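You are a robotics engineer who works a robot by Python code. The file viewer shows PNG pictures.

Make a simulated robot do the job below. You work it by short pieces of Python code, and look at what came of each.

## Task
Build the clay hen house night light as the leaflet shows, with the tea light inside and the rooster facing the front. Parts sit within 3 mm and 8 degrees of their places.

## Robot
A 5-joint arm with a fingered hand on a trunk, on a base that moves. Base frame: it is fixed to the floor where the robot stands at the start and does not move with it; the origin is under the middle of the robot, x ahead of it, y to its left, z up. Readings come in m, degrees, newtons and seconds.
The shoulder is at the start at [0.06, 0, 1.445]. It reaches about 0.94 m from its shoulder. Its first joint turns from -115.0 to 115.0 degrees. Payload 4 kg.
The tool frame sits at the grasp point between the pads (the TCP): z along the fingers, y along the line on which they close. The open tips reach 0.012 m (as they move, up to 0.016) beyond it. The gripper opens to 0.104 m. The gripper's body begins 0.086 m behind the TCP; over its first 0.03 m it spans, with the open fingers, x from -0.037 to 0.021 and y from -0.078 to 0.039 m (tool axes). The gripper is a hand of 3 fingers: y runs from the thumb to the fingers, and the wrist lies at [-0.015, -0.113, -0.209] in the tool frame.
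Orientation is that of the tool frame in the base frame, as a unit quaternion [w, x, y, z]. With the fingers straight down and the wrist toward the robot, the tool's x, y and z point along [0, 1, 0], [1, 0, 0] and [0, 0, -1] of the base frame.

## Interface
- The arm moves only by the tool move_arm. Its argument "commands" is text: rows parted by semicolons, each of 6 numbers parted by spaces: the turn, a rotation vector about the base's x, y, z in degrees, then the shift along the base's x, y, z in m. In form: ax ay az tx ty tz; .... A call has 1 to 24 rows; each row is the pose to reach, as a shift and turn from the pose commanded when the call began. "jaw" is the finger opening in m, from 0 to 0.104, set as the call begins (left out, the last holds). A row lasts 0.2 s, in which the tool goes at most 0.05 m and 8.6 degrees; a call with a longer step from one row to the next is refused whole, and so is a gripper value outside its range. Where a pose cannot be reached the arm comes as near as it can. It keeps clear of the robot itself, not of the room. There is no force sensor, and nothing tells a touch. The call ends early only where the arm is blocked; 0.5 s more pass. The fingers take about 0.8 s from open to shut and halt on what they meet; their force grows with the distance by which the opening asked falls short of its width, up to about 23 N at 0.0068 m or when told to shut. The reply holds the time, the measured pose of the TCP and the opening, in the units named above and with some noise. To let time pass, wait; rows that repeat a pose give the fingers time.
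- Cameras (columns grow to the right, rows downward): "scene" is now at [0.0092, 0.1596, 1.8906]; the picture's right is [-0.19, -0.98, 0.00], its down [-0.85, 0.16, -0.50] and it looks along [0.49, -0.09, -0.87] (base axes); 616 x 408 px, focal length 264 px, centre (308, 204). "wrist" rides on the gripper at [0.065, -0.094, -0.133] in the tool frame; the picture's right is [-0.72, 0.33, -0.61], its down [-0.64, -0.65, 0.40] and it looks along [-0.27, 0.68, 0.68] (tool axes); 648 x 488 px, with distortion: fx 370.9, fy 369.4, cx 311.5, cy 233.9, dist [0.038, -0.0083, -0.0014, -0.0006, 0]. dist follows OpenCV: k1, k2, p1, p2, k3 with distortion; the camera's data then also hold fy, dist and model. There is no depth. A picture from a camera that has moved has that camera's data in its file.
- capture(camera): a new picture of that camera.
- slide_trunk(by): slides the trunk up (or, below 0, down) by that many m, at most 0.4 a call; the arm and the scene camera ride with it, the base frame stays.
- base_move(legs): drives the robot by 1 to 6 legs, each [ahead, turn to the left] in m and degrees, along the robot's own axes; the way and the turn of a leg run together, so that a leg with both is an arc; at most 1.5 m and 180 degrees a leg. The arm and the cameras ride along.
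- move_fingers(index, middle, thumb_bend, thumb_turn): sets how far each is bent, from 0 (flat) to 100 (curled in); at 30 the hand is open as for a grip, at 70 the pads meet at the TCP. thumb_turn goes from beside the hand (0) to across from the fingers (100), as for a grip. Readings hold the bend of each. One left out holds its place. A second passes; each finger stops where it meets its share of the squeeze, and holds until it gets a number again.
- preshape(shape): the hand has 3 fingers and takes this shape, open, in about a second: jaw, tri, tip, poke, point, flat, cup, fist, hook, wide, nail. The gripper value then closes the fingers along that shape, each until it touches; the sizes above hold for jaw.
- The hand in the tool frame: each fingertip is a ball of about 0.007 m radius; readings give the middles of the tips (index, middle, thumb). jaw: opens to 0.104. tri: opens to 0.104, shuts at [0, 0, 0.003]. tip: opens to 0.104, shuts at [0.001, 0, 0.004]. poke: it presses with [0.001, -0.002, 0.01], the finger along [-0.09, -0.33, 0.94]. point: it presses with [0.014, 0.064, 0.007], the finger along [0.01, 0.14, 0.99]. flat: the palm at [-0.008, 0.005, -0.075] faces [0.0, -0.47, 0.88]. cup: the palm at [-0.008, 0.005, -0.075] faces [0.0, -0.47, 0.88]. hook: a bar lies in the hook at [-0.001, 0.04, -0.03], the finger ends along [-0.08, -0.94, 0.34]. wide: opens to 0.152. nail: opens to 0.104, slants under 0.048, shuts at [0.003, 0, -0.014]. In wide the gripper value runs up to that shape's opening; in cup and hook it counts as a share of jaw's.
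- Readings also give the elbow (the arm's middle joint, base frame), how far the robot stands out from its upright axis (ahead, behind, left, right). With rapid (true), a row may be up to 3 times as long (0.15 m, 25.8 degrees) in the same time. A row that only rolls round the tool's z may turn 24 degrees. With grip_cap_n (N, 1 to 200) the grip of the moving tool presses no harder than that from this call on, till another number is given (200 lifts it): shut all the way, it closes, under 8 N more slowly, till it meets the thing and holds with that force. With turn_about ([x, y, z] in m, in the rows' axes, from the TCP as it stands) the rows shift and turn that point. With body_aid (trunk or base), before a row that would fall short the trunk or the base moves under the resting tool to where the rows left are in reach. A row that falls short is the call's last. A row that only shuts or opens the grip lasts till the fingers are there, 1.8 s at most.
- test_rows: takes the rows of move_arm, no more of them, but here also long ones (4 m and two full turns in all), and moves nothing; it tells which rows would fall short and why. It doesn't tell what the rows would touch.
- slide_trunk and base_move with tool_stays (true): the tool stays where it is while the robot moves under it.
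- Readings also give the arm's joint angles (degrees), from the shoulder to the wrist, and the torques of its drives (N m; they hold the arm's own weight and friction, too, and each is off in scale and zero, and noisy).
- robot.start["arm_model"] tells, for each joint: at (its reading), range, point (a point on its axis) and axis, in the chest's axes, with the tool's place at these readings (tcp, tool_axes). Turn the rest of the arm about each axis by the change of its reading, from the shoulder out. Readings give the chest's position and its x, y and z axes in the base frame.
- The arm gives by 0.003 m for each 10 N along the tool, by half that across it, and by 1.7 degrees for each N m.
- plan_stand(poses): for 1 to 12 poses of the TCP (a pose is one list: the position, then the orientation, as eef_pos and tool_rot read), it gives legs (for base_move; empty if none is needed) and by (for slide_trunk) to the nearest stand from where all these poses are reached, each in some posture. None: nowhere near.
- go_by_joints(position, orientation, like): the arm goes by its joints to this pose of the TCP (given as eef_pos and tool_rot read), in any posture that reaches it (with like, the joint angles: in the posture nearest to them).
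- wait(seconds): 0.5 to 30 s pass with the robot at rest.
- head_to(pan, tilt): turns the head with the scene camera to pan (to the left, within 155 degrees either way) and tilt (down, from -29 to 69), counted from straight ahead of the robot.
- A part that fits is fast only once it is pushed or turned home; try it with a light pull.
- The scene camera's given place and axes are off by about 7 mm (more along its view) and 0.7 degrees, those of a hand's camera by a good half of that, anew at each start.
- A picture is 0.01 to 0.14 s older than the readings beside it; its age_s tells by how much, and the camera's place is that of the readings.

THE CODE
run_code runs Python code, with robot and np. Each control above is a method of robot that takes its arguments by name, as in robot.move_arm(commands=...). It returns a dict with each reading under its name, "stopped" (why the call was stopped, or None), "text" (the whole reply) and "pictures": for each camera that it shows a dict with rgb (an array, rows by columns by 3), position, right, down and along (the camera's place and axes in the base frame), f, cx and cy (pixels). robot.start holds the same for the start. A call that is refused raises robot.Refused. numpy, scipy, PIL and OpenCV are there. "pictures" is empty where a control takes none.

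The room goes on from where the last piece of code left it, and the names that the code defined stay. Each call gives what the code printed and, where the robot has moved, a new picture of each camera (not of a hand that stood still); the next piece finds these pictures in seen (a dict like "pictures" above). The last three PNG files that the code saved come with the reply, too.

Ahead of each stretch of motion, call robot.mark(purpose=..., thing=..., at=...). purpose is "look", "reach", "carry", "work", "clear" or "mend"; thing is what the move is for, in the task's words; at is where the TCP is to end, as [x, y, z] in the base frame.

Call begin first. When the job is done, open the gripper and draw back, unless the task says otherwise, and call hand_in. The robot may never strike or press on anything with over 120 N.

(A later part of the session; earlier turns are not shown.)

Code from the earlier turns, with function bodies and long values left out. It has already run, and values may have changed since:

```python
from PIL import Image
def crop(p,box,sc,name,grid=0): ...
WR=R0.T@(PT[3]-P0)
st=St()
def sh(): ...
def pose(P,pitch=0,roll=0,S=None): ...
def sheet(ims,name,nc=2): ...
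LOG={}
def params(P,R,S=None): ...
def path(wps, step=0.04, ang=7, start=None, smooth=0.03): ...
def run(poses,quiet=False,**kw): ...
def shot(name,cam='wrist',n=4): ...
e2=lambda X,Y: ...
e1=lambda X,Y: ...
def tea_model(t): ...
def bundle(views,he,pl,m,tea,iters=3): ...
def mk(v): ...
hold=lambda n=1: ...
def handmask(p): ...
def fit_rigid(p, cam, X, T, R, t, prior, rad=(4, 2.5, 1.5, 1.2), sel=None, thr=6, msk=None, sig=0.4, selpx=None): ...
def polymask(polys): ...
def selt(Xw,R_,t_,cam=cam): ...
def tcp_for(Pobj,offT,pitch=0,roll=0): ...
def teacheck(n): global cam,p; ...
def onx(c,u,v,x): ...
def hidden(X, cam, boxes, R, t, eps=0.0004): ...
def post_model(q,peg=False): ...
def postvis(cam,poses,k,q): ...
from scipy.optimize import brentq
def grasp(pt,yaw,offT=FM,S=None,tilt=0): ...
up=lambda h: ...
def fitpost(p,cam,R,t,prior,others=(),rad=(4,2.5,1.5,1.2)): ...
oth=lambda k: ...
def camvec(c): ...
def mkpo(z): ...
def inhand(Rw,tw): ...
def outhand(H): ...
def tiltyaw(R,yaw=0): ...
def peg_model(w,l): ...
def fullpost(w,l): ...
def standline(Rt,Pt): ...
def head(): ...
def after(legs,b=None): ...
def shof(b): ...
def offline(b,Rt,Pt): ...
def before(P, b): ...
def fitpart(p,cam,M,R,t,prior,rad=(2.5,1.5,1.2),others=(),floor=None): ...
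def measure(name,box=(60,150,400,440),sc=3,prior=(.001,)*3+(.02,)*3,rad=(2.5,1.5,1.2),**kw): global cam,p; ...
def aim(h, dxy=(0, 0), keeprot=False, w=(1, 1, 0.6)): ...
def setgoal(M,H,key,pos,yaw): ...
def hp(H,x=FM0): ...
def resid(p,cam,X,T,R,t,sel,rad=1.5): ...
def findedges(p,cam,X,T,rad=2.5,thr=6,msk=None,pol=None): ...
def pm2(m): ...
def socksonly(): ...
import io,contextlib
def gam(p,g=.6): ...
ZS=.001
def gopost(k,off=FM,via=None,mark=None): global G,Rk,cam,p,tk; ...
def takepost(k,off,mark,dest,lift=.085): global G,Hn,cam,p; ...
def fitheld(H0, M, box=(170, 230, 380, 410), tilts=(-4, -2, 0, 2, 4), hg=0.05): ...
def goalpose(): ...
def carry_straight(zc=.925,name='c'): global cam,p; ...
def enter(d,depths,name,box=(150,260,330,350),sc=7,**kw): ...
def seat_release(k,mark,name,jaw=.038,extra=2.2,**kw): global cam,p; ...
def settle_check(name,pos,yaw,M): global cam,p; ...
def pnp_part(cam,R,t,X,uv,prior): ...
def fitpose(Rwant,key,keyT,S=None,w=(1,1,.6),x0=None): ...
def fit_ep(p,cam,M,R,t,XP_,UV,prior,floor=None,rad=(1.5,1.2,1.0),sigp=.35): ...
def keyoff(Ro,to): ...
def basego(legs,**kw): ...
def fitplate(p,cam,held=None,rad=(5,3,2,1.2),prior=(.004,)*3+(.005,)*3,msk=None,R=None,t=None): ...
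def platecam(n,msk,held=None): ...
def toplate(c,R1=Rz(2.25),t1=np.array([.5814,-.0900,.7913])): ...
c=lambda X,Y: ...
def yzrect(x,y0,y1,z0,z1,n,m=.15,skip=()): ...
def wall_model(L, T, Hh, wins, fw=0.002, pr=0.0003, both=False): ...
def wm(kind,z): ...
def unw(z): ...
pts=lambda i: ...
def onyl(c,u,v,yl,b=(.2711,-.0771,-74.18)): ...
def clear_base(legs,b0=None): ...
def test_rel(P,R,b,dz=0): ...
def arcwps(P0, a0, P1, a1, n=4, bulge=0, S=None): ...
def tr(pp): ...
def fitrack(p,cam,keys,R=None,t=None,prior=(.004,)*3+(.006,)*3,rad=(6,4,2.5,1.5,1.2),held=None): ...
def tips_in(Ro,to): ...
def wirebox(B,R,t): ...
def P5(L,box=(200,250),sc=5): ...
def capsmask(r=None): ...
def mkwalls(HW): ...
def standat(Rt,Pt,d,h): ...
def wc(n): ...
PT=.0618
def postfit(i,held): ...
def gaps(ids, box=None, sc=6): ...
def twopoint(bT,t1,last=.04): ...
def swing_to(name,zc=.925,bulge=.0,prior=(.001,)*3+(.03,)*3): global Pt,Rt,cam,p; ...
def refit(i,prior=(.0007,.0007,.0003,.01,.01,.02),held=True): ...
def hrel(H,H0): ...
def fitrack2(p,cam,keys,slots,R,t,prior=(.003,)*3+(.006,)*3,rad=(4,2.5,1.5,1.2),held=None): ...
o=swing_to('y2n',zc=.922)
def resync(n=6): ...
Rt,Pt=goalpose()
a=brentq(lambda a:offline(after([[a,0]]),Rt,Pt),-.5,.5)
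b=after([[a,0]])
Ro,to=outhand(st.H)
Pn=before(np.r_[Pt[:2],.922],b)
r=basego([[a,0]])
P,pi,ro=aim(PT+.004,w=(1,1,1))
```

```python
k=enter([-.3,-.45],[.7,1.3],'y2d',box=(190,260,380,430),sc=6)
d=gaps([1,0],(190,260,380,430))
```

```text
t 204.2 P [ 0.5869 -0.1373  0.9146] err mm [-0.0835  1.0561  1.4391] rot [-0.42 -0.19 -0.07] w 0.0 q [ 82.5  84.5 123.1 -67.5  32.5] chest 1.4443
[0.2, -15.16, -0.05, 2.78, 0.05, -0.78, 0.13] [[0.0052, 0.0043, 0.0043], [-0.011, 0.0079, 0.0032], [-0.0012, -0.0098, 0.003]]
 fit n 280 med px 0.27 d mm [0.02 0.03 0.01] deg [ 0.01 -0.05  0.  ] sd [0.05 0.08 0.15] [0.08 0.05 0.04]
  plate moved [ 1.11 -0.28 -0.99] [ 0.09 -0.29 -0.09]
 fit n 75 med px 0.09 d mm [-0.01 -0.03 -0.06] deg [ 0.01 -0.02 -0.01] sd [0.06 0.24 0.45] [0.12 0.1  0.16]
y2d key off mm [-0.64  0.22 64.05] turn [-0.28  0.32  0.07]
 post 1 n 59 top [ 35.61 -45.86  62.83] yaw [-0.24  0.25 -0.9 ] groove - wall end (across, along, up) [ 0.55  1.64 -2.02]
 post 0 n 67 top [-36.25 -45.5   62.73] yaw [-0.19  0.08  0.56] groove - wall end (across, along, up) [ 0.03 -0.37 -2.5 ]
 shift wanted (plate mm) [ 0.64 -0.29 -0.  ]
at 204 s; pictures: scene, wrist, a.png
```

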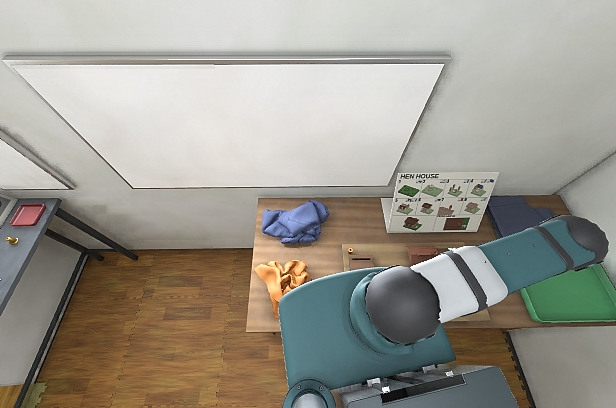

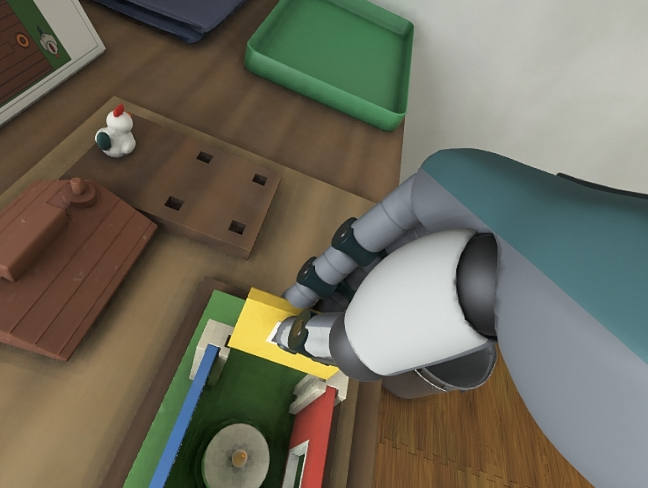

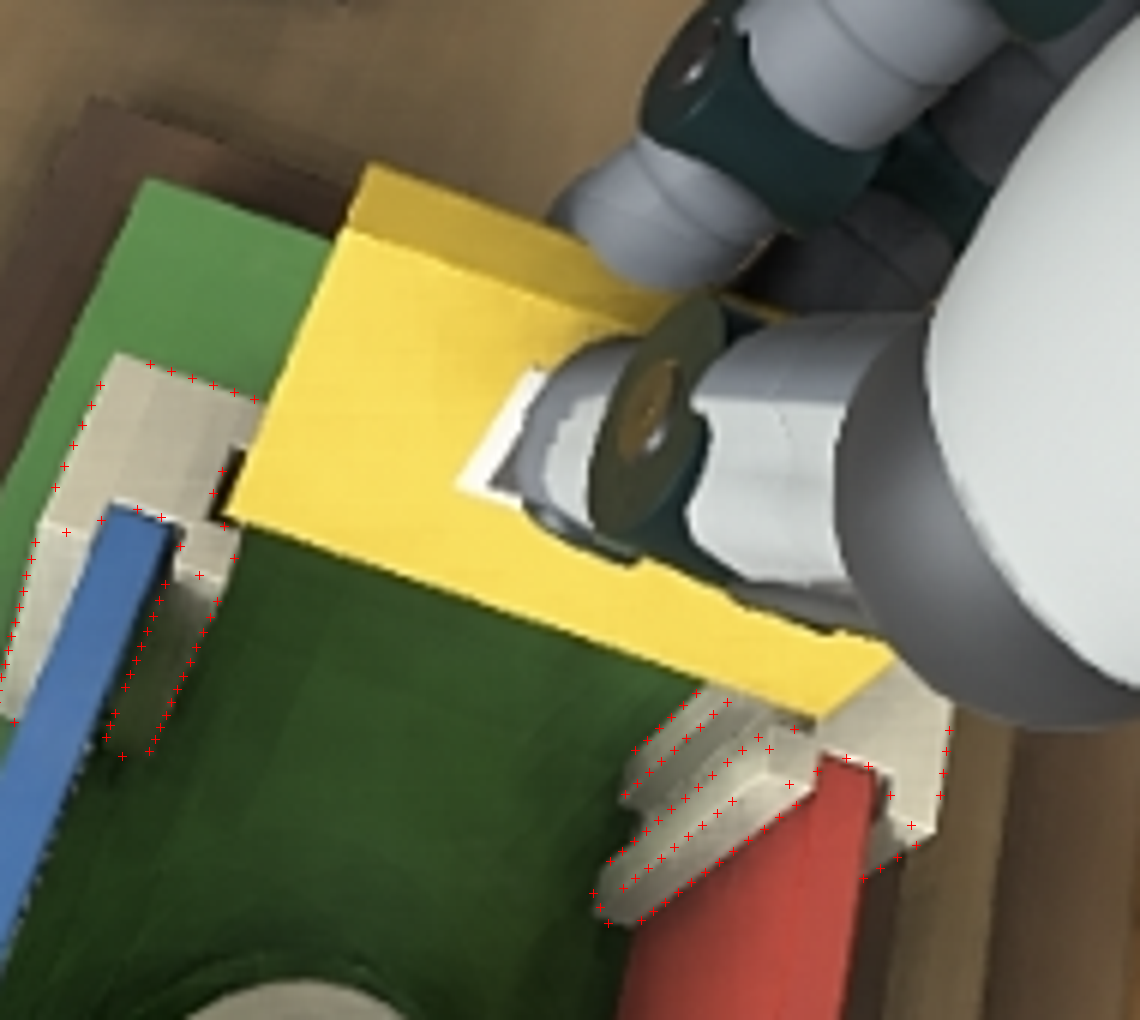

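```python
k=enter([.5,-.3],[.4,.8],'y2e',box=(190,260,380,430),sc=6)
d=gaps([1,0],(190,260,380,430))
```

```text
t 204.9 P [ 0.5865 -0.1377  0.9136] err mm [-0.9949  0.9363  1.2402] rot [-0.42 -0.19 -0.13] w 0.0 q [ 82.5  84.6 122.8 -67.3  32.5] chest 1.4443
[0.17, -16.11, -0.21, 2.56, 0.03, -0.82, 0.12] [[0.0052, 0.0043, 0.0043], [-0.011, 0.0079, 0.0032], [-0.0012, -0.0098, 0.003]]
 fit n 274 med px 0.29 d mm [ 0.   -0.01 -0.05] deg [-0.    0.01 -0.02] sd [0.04 0.08 0.16] [0.08 0.05 0.05]
  plate moved [-0.14  0.31 -0.14] [-0.02  0.11  0.03]
 fit n 75 med px 0.10 d mm [ 0.01 -0.03 -0.04] deg [ 0.01  0.01 -0.  ] sd [0.06 0.24 0.45] [0.12 0.1  0.16]
y2e key off mm [-0.17 -0.44 63.34] turn [-0.26  0.22  0.11]
 post 1 n 59 top [ 35.57 -45.85  62.88] yaw [-0.21  0.18 -1.06] groove - wall end (across, along, up) [-0.1   1.12 -1.33]
 post 0 n 67 top [-36.23 -45.45  62.72] yaw [-0.23  0.1   0.49] groove - wall end (across, along, up) [-0.7  -0.83 -1.74]
 shift wanted (plate mm) [ 0.15  0.4  -0.  ]
at 205 s; pictures: scene, wrist, a.png
```

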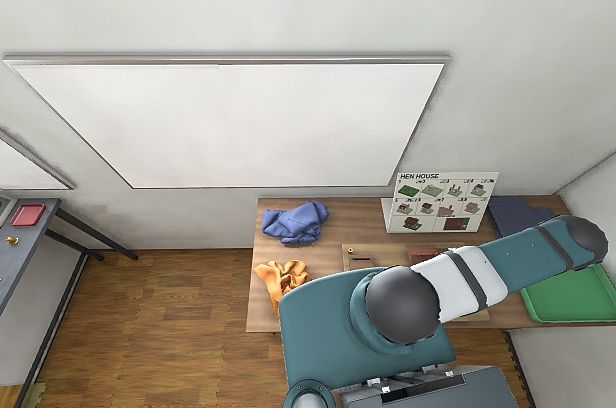

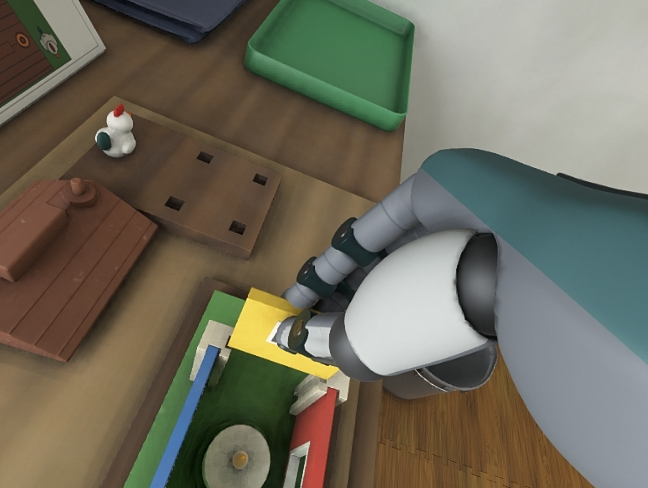

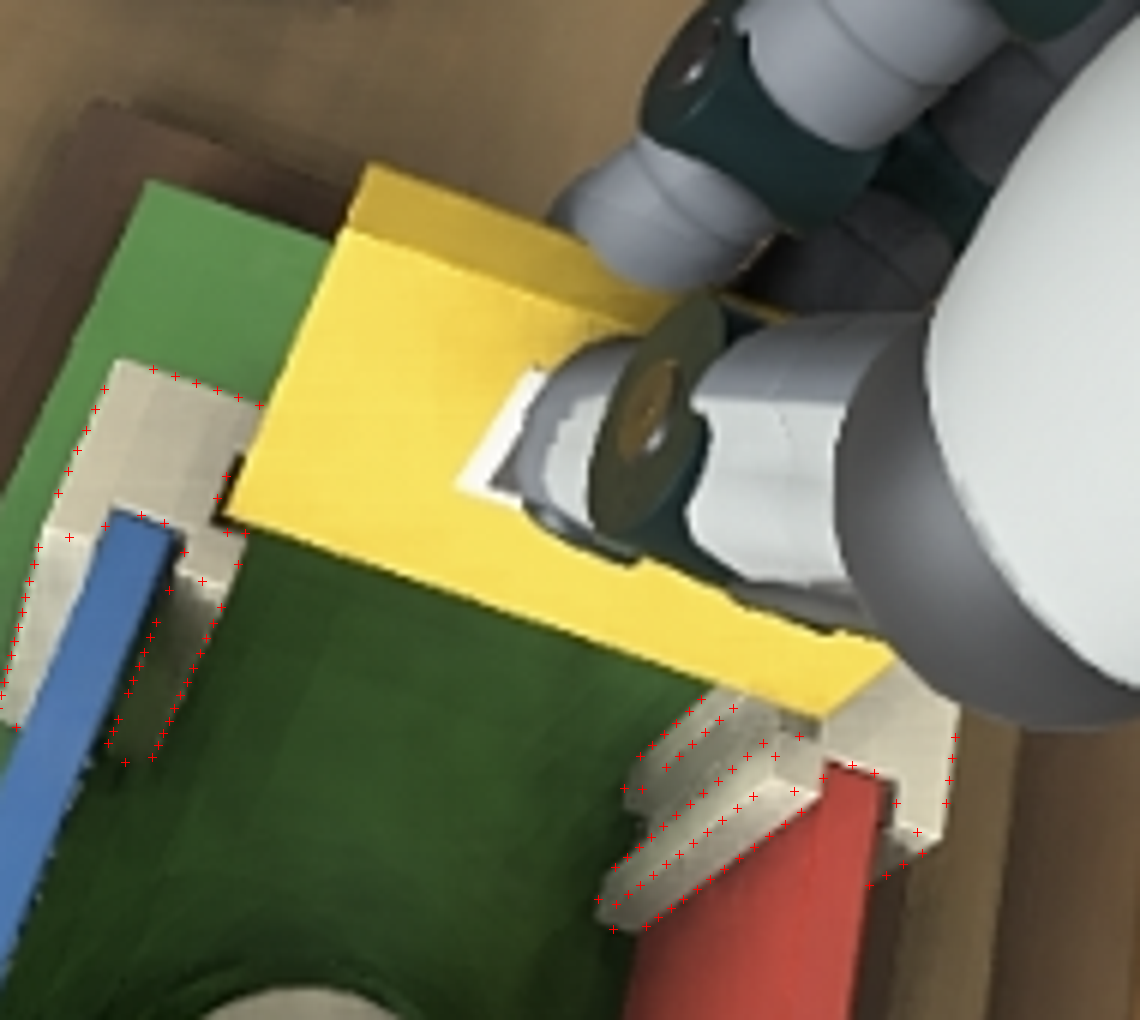

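```python
k=enter([.1,.1],[1.5,3.5,6.5],'y2f',box=(190,260,380,430),sc=6)
d=gaps([1,0],(190,260,380,430))
```

```text
t 205.9 P [ 0.587  -0.1369  0.9048] err mm [-0.5909  1.6324 -1.0609] rot [-0.41 -0.2  -0.15] w 0.0 q [ 82.5  85.9 121.6 -67.4  32.6] chest 1.4443
[-0.12, -15.49, -0.31, 2.42, 0.03, -0.78, 0.12] [[0.0073, 0.0028, 0.0039], [-0.0116, 0.0074, 0.0043], [-0.001, -0.0099, 0.0026]]
 fit n 266 med px 0.38 d mm [ 0.03  0.05 -0.05] deg [-0.04  0.   -0.02] sd [0.05 0.08 0.16] [0.09 0.06 0.05]
  plate moved [ 0.22 -0.88  1.33] [0.26 0.11 0.12]
 fit n 75 med px 0.16 d mm [0.87 0.39 0.11] deg [-1.88 -0.11  1.43] sd [0.06 0.25 0.47] [0.12 0.11 0.17]
y2f key off mm [ 0.47 -0.89 55.87] turn [-2.41  0.12  1.43]
 post 1 n 53 top [ 35.63 -45.52  62.8 ] yaw [-0.4   0.23 -0.57] groove - wall end (across, along, up) [0.12 0.53 6.03]
 post 0 n 66 top [-36.35 -46.14  62.78] yaw [0.38 0.24 0.24] groove - wall end (across, along, up) [-0.91 -1.59  5.86]
 shift wanted (plate mm) [-0.54  0.38 -0.02]
at 206 s; pictures: scene, wrist, a.png
```

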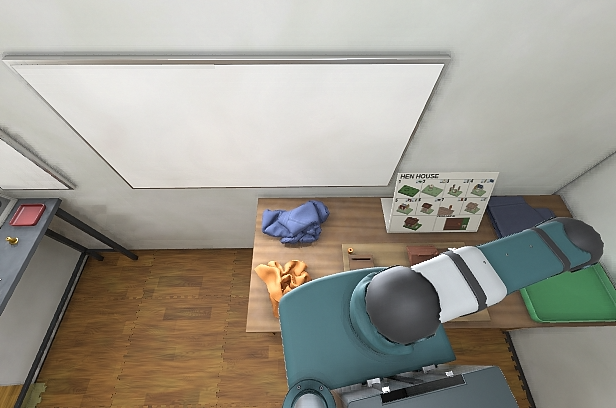

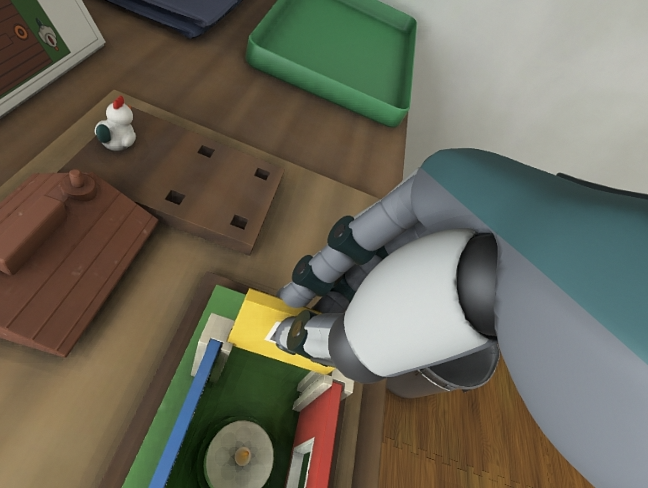

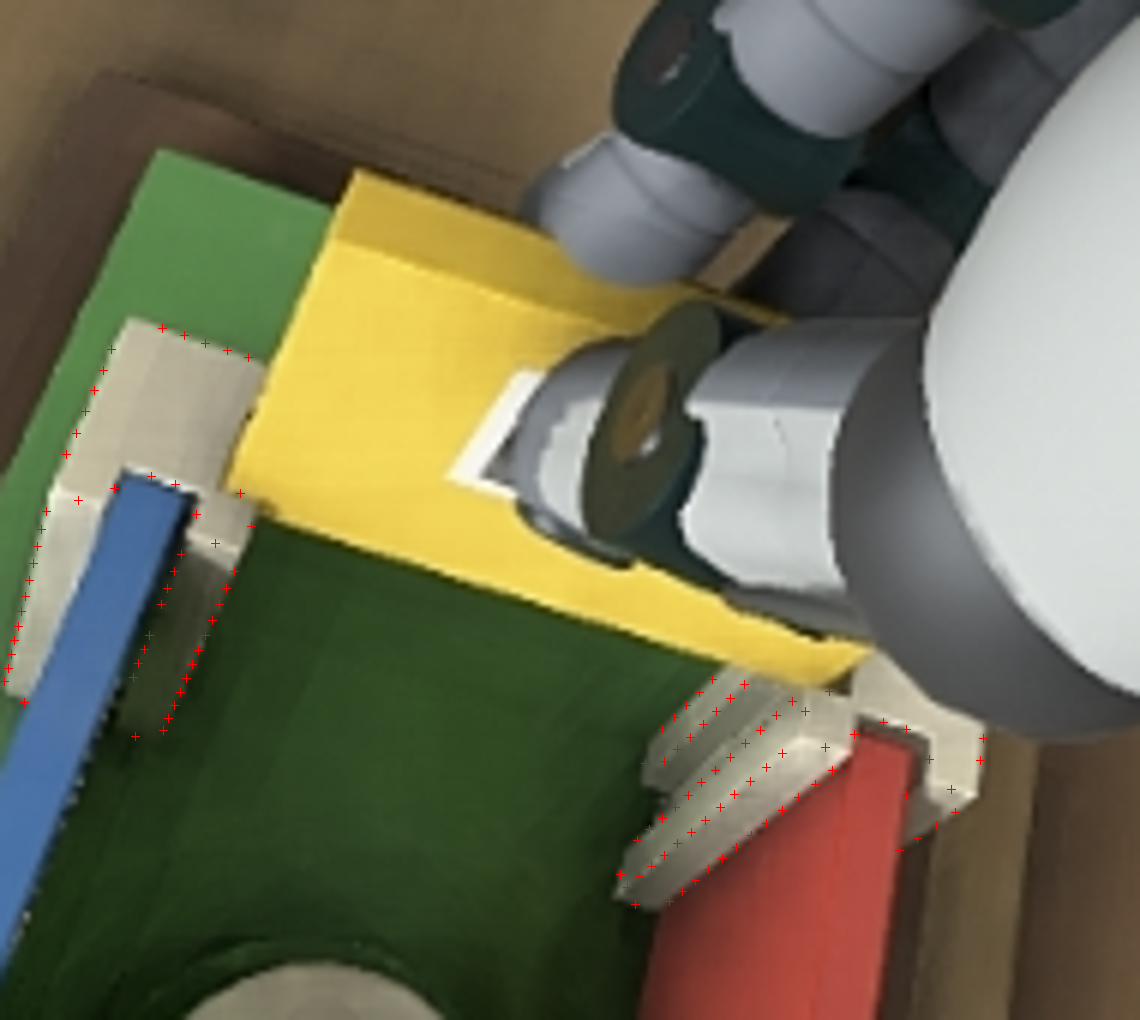

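```python
robot.mark(purpose='work',thing='right yellow side wall',at=list(st.cP+up(-k[2])))
st.tkey=np.array([-.0002,-.0457,ZS])
Pa,pia,roa=aim(.049,w=(1,1,1));P,pi,ro=aim(.0075,w=(1,1,1))
r=run([pose(Pa,pia,roa),pose(Pa*.7+P*.3,pi,ro),pose(Pa*.35+P*.65,pi,ro),pose(P+up(.004),pi,ro),pose(P,pi,ro)]);print(r['joint torques'],r['fingertips'])
k=measure('y2g2',box=(170,240,400,460),sc=5,rad=(4,2.5,1.5,1.2))
```

```text
aim [ 0.587  -0.1401  0.8989] 0.25 33.88 left [ 0.03 -0.09  0.06]
 aim [ 0.587  -0.1395  0.8574] 0.25 33.9 left [ 0.03 -0.1   0.07]
t 207.2 P [ 0.5851 -0.1386  0.8581] err mm [-1.9016  0.9497  0.6997] rot [ 0.05 -0.02 -0.02] w 0.0 q [ 82.7  92.3 113.  -62.5  33.9] chest 1.4443
[0.13, -16.11, -0.09, 2.31, 0.08, -0.67, 0.06] [[0.0073, 0.0028, 0.0039], [-0.0116, 0.0074, 0.0043], [-0.001, -0.0099, 0.0026]]
 fit n 210 med px 0.24 d mm [0.11 0.09 0.03] deg [-0.08 -0.13  0.02] sd [0.03 0.07 0.11] [0.06 0.05 0.04]
  plate moved [-0.63 -1.39 -2.9 ] [-0.88 -0.15  0.11]
 fit n 46 med px 0.16 d mm [-0.   -0.55 -1.22] deg [-0.13  0.61 -0.09] sd [0.09 0.38 0.76] [0.16 0.37 0.23]
y2g2 key off mm [-0.05  0.57  8.47] turn [ 0.81  0.62 -0.14]
at 207 s; pictures: scene, wrist, a.png
```

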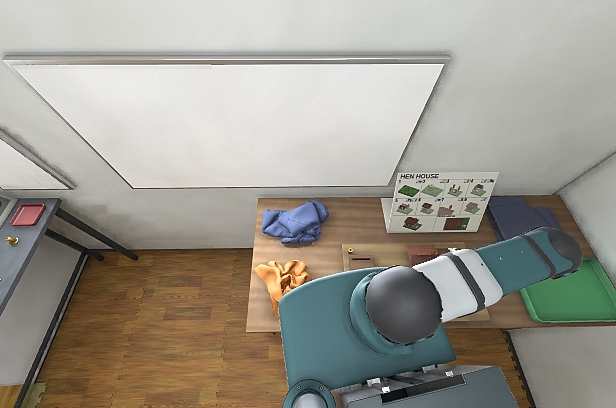

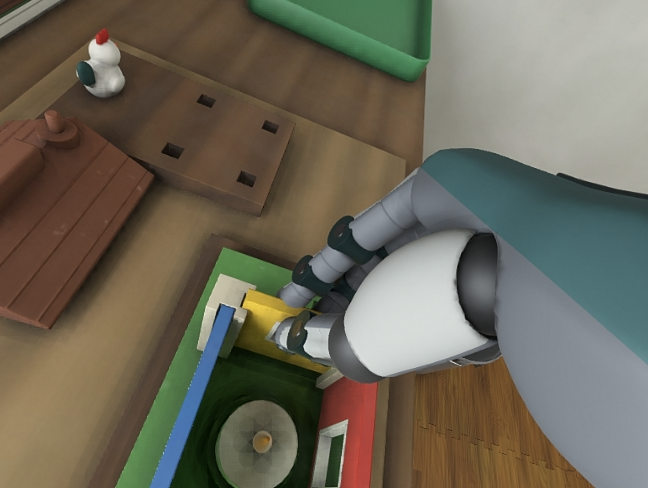

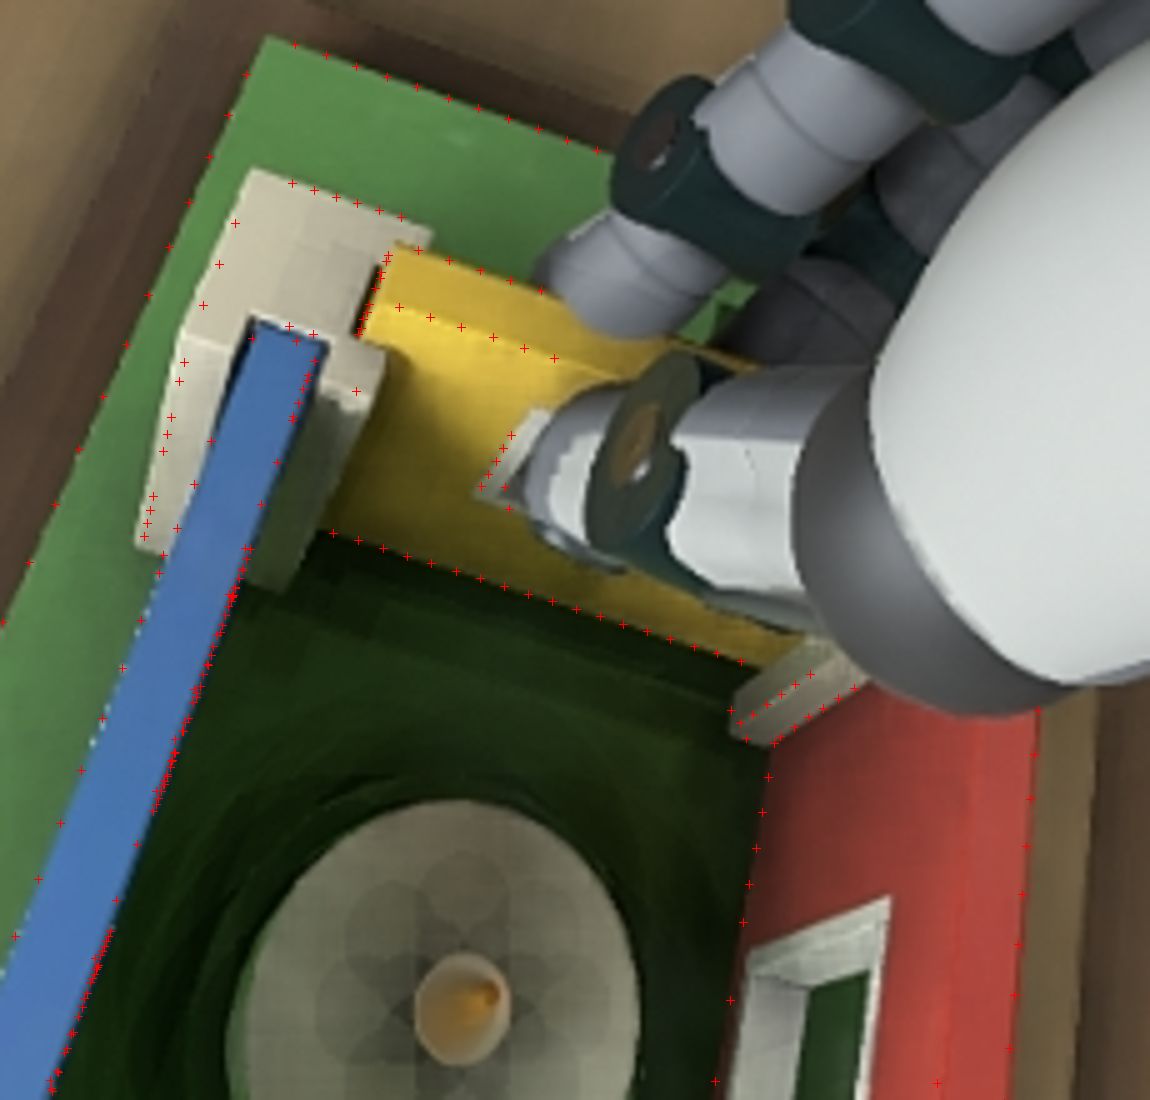

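```python
tp0,Rp0=st.tp.copy(),st.Rp.copy()
k=enter([0,-.1],[3.5,6.8,8.6],'y2s',box=(170,240,400,460),sc=5,rad=(4,2.5,1.5,1.2))
```

```text
t 208.1 P [ 0.5881 -0.1388  0.8491] err mm [1.094  0.8496 0.2996] rot [ 0.05 -0.02 -0.02] w 0.0001 q [ 82.7  93.6 111.4 -62.2  33.9] chest 1.4443
[0.11, -15.88, -0.12, 2.04, 0.0, -0.7, 0.1] [[0.0073, 0.0028, 0.0039], [-0.0115, 0.0067, 0.0035], [0.0007, -0.0101, 0.0029]]
 fit n 246 med px 0.42 d mm [ 0.01 -0.04 -0.01] deg [ 0.03 -0.    0.  ] sd [0.04 0.08 0.11] [0.06 0.05 0.04]
  plate moved [0.57 1.11 0.94] [ 0.02  0.08 -0.07]
 fit n 22 med px 0.15 d mm [-0.96 -0.39 -0.17] deg [ 0.5   2.43 -0.54] sd [0.32 0.47 0.86] [0.4  0.42 0.56]
y2s key off mm [-4.11 -0.29 -1.14] turn [ 1.39  2.95 -0.63]
at 208 s; pictures: scene, wrist, a.png
```

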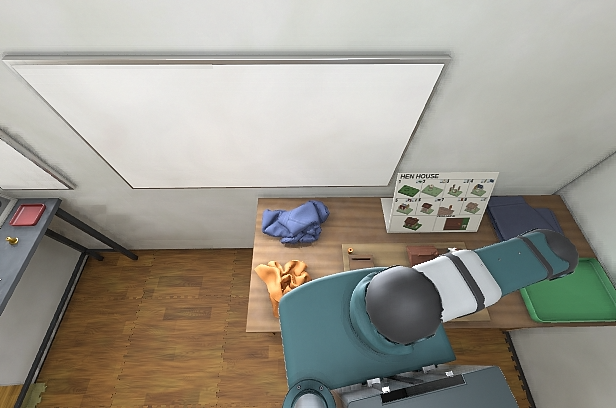

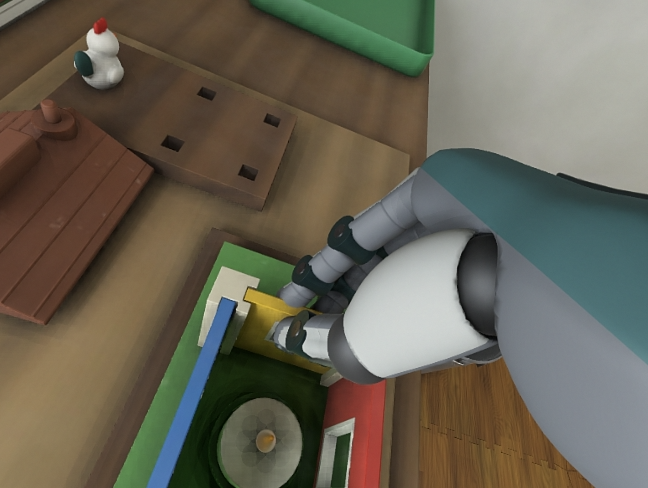

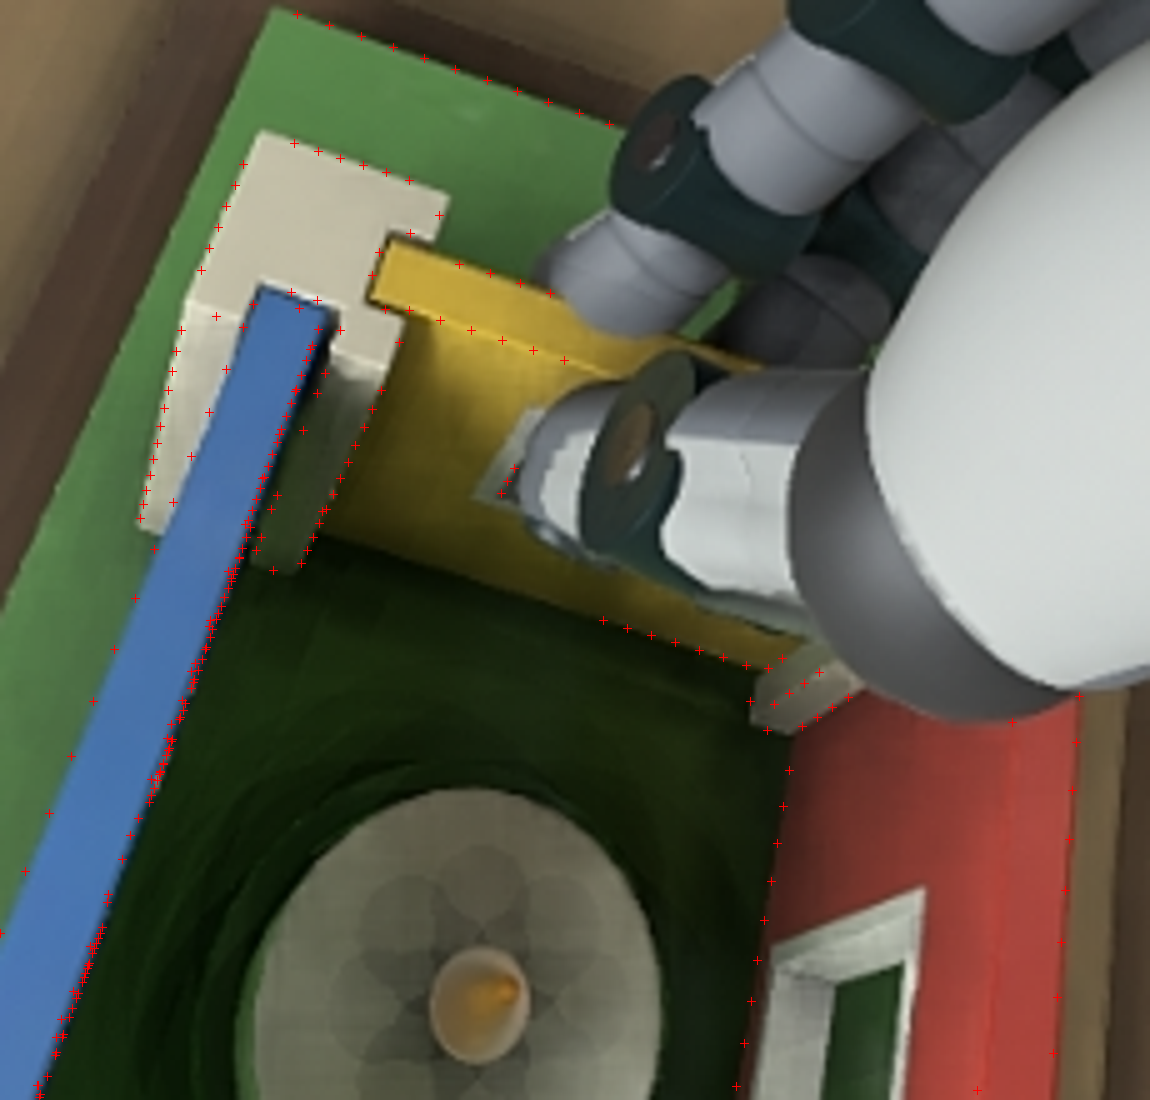

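```python
pi,ro=params(st.cP,st.cR)[:2]
r=run([pose(st.cP+up(-.002),pi,ro)]);print(r['joint torques'],r['fingertips'])
p=shot('y2s2');crop(p,(170,240,400,460),5,'a.png')
```

```text
t 208.5 P [ 0.5866 -0.1395  0.8478] err mm [-0.406   0.1496  0.9996] rot [ 0.05 -0.02 -0.02] w 0.0003 q [ 82.7  93.7 111.2 -62.2  33.9] chest 1.4444
[0.01, -13.91, -0.4, 1.77, 0.06, -0.16, 0.06] [[0.0073, 0.0028, 0.0039], [-0.0115, 0.0067, 0.0035], [0.0007, -0.0101, 0.0029]]
at 209 s; pictures: scene, wrist, a.png
```

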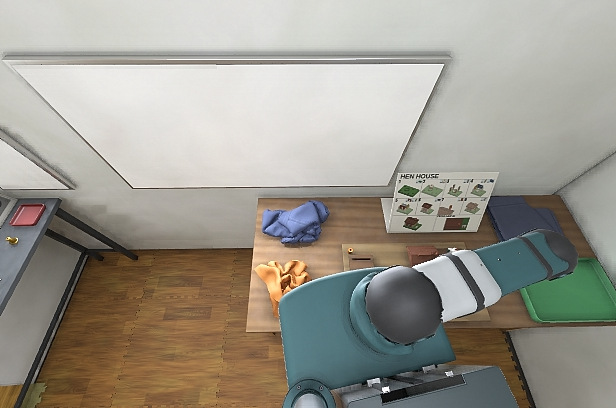

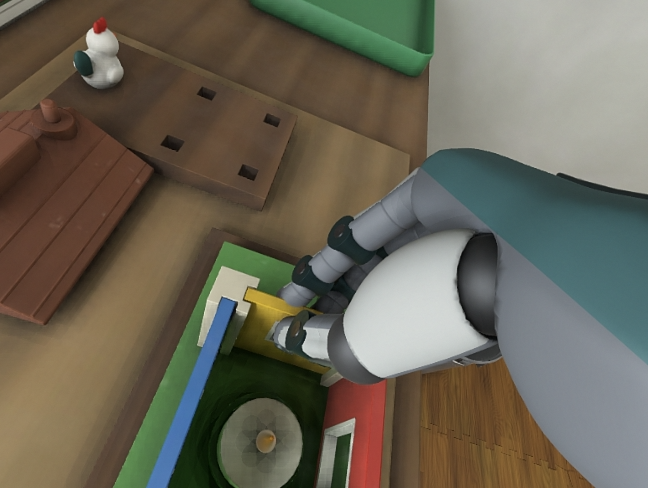

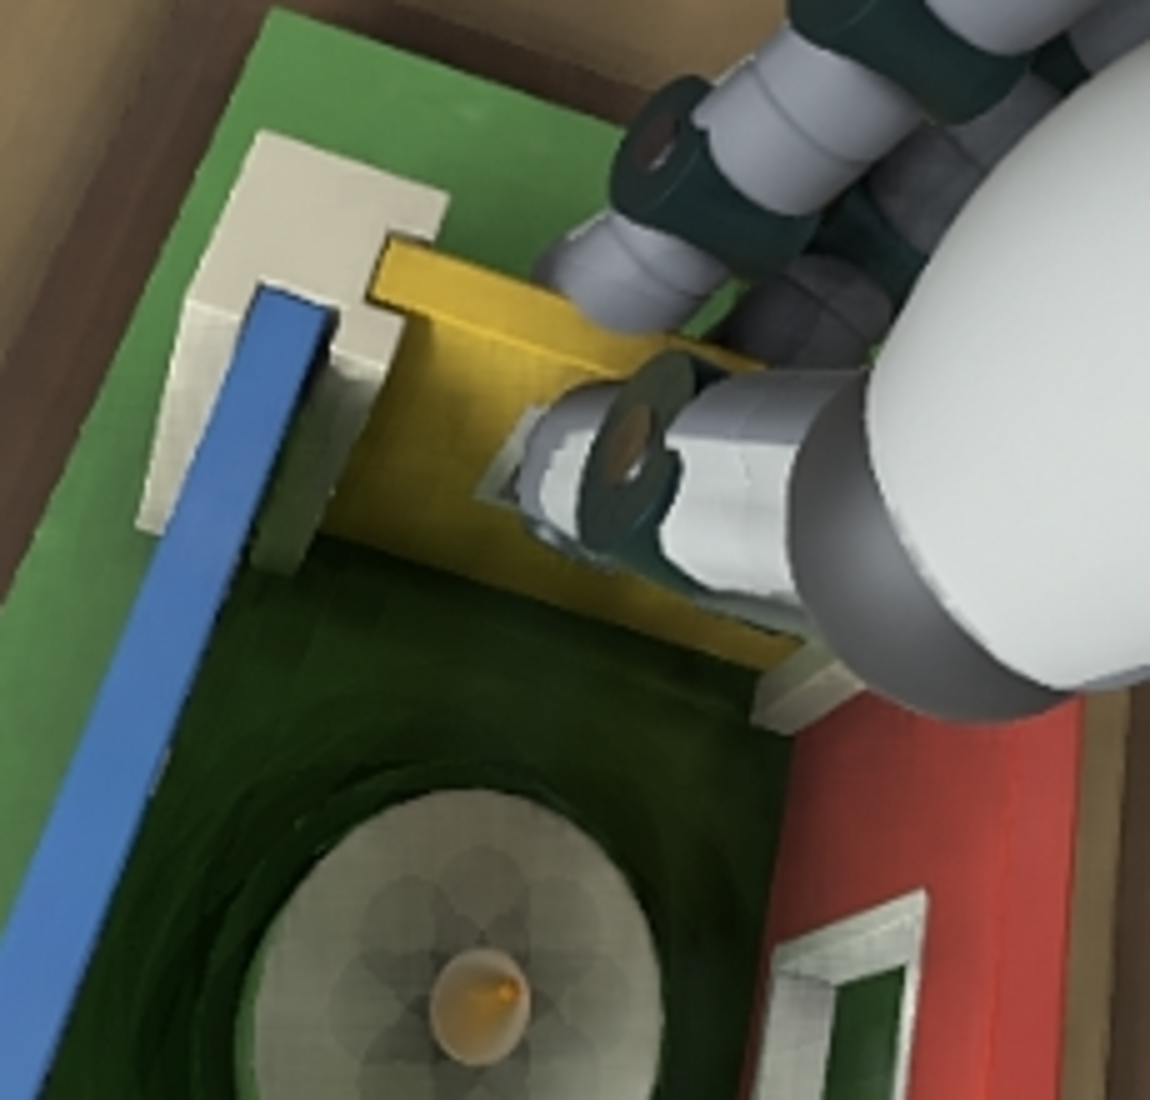

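```python
def cr(n,box,sc,g=1.,grid=20):
    q=LOG[n];q=gam(q,g) if g!=1 else q
    crop(q,box,sc,'t.png',grid=grid);return Image.open('t.png').copy()
sheet([cr('y1n',(10,130,210,280),4,.7),cr('y1s',(45,85,245,235),4,.7),cr('y2a',(0,195,200,345),4,.7),cr('y2a',(0,245,200,395),4,.7)],'a.png')
sheet([cr('rl',(405,345,545,480),5,.7),cr('rs',(470,60,610,195),5)],'b.png')
cr('y2a',(0,0,160,160),7).save('c.png')
```

```text
at 209 s; pictures: b.png, t.png, c.png
```

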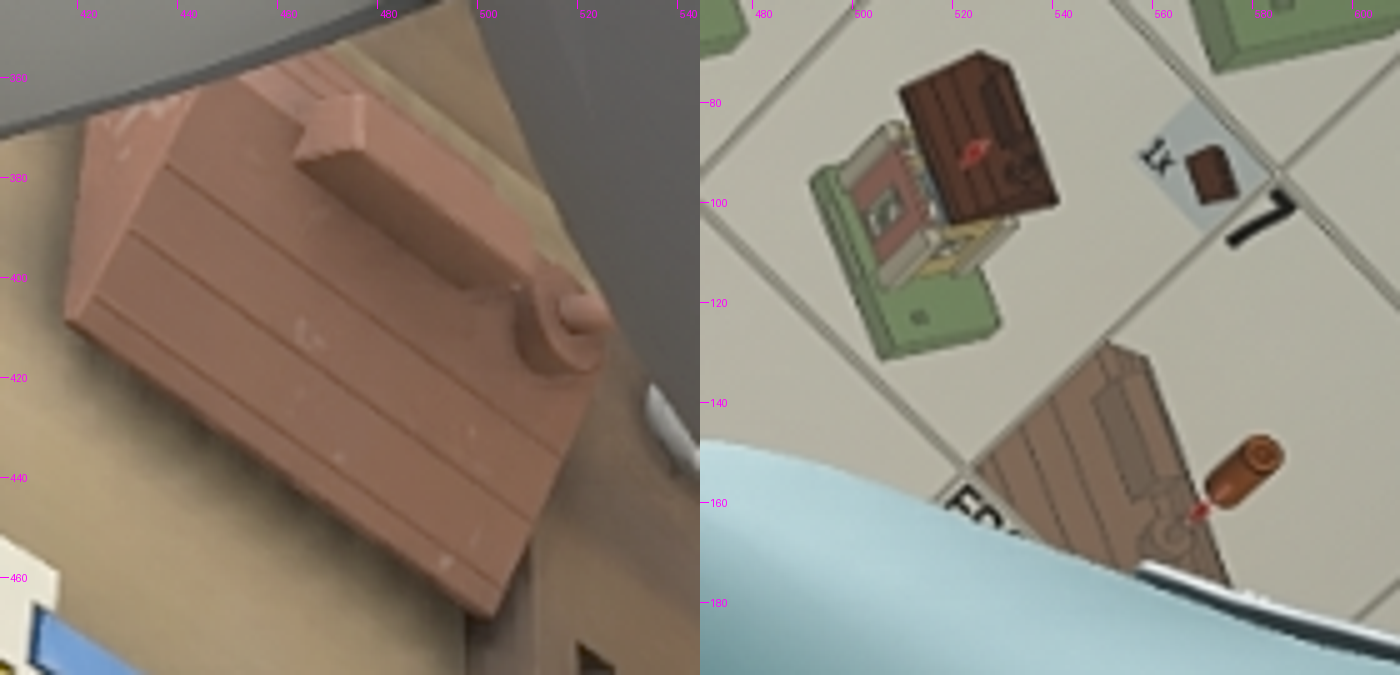

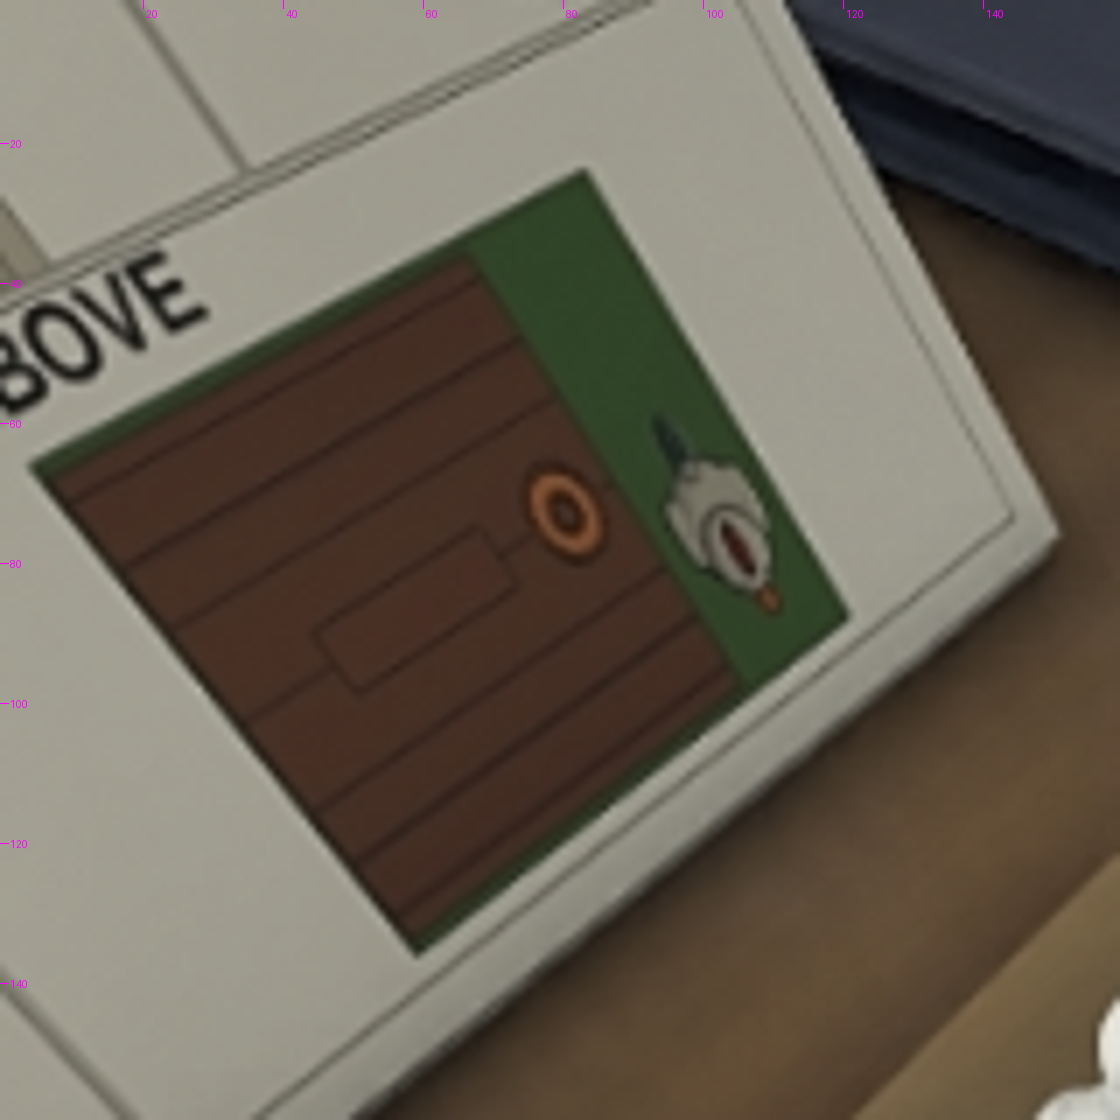

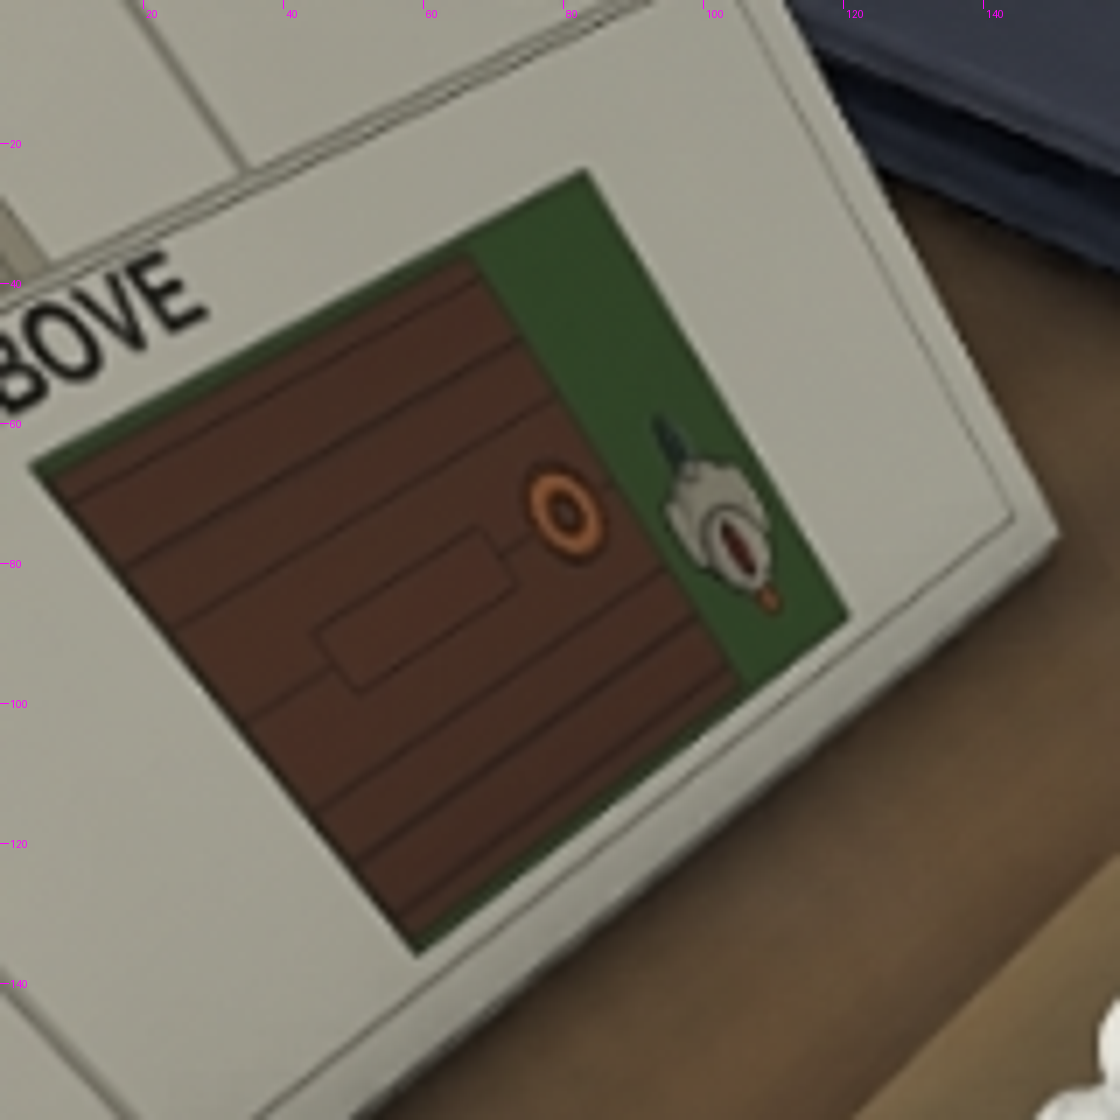

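View a.png

```text
The path a.png is not an absolute path, it should start with `/`. Maybe you meant /a.png?
```

```python
def cr(n,box,sc,g=1.,grid=20):
    q=LOG[n];q=gam(q,g) if g!=1 else q
    b_=io.BytesIO();b_.name='x.png';crop(q,box,sc,b_,grid=grid);b_.seek(0);return Image.open(b_).copy()
sheet([cr('y1n',(10,130,210,280),4,.7),cr('y1s',(45,85,245,235),4,.7),cr('y2a',(0,195,200,345),4,.7),cr('y2a',(0,245,200,395),4,.7)],'a.png')
```

```text
at 209 s; pictures: a.png
```

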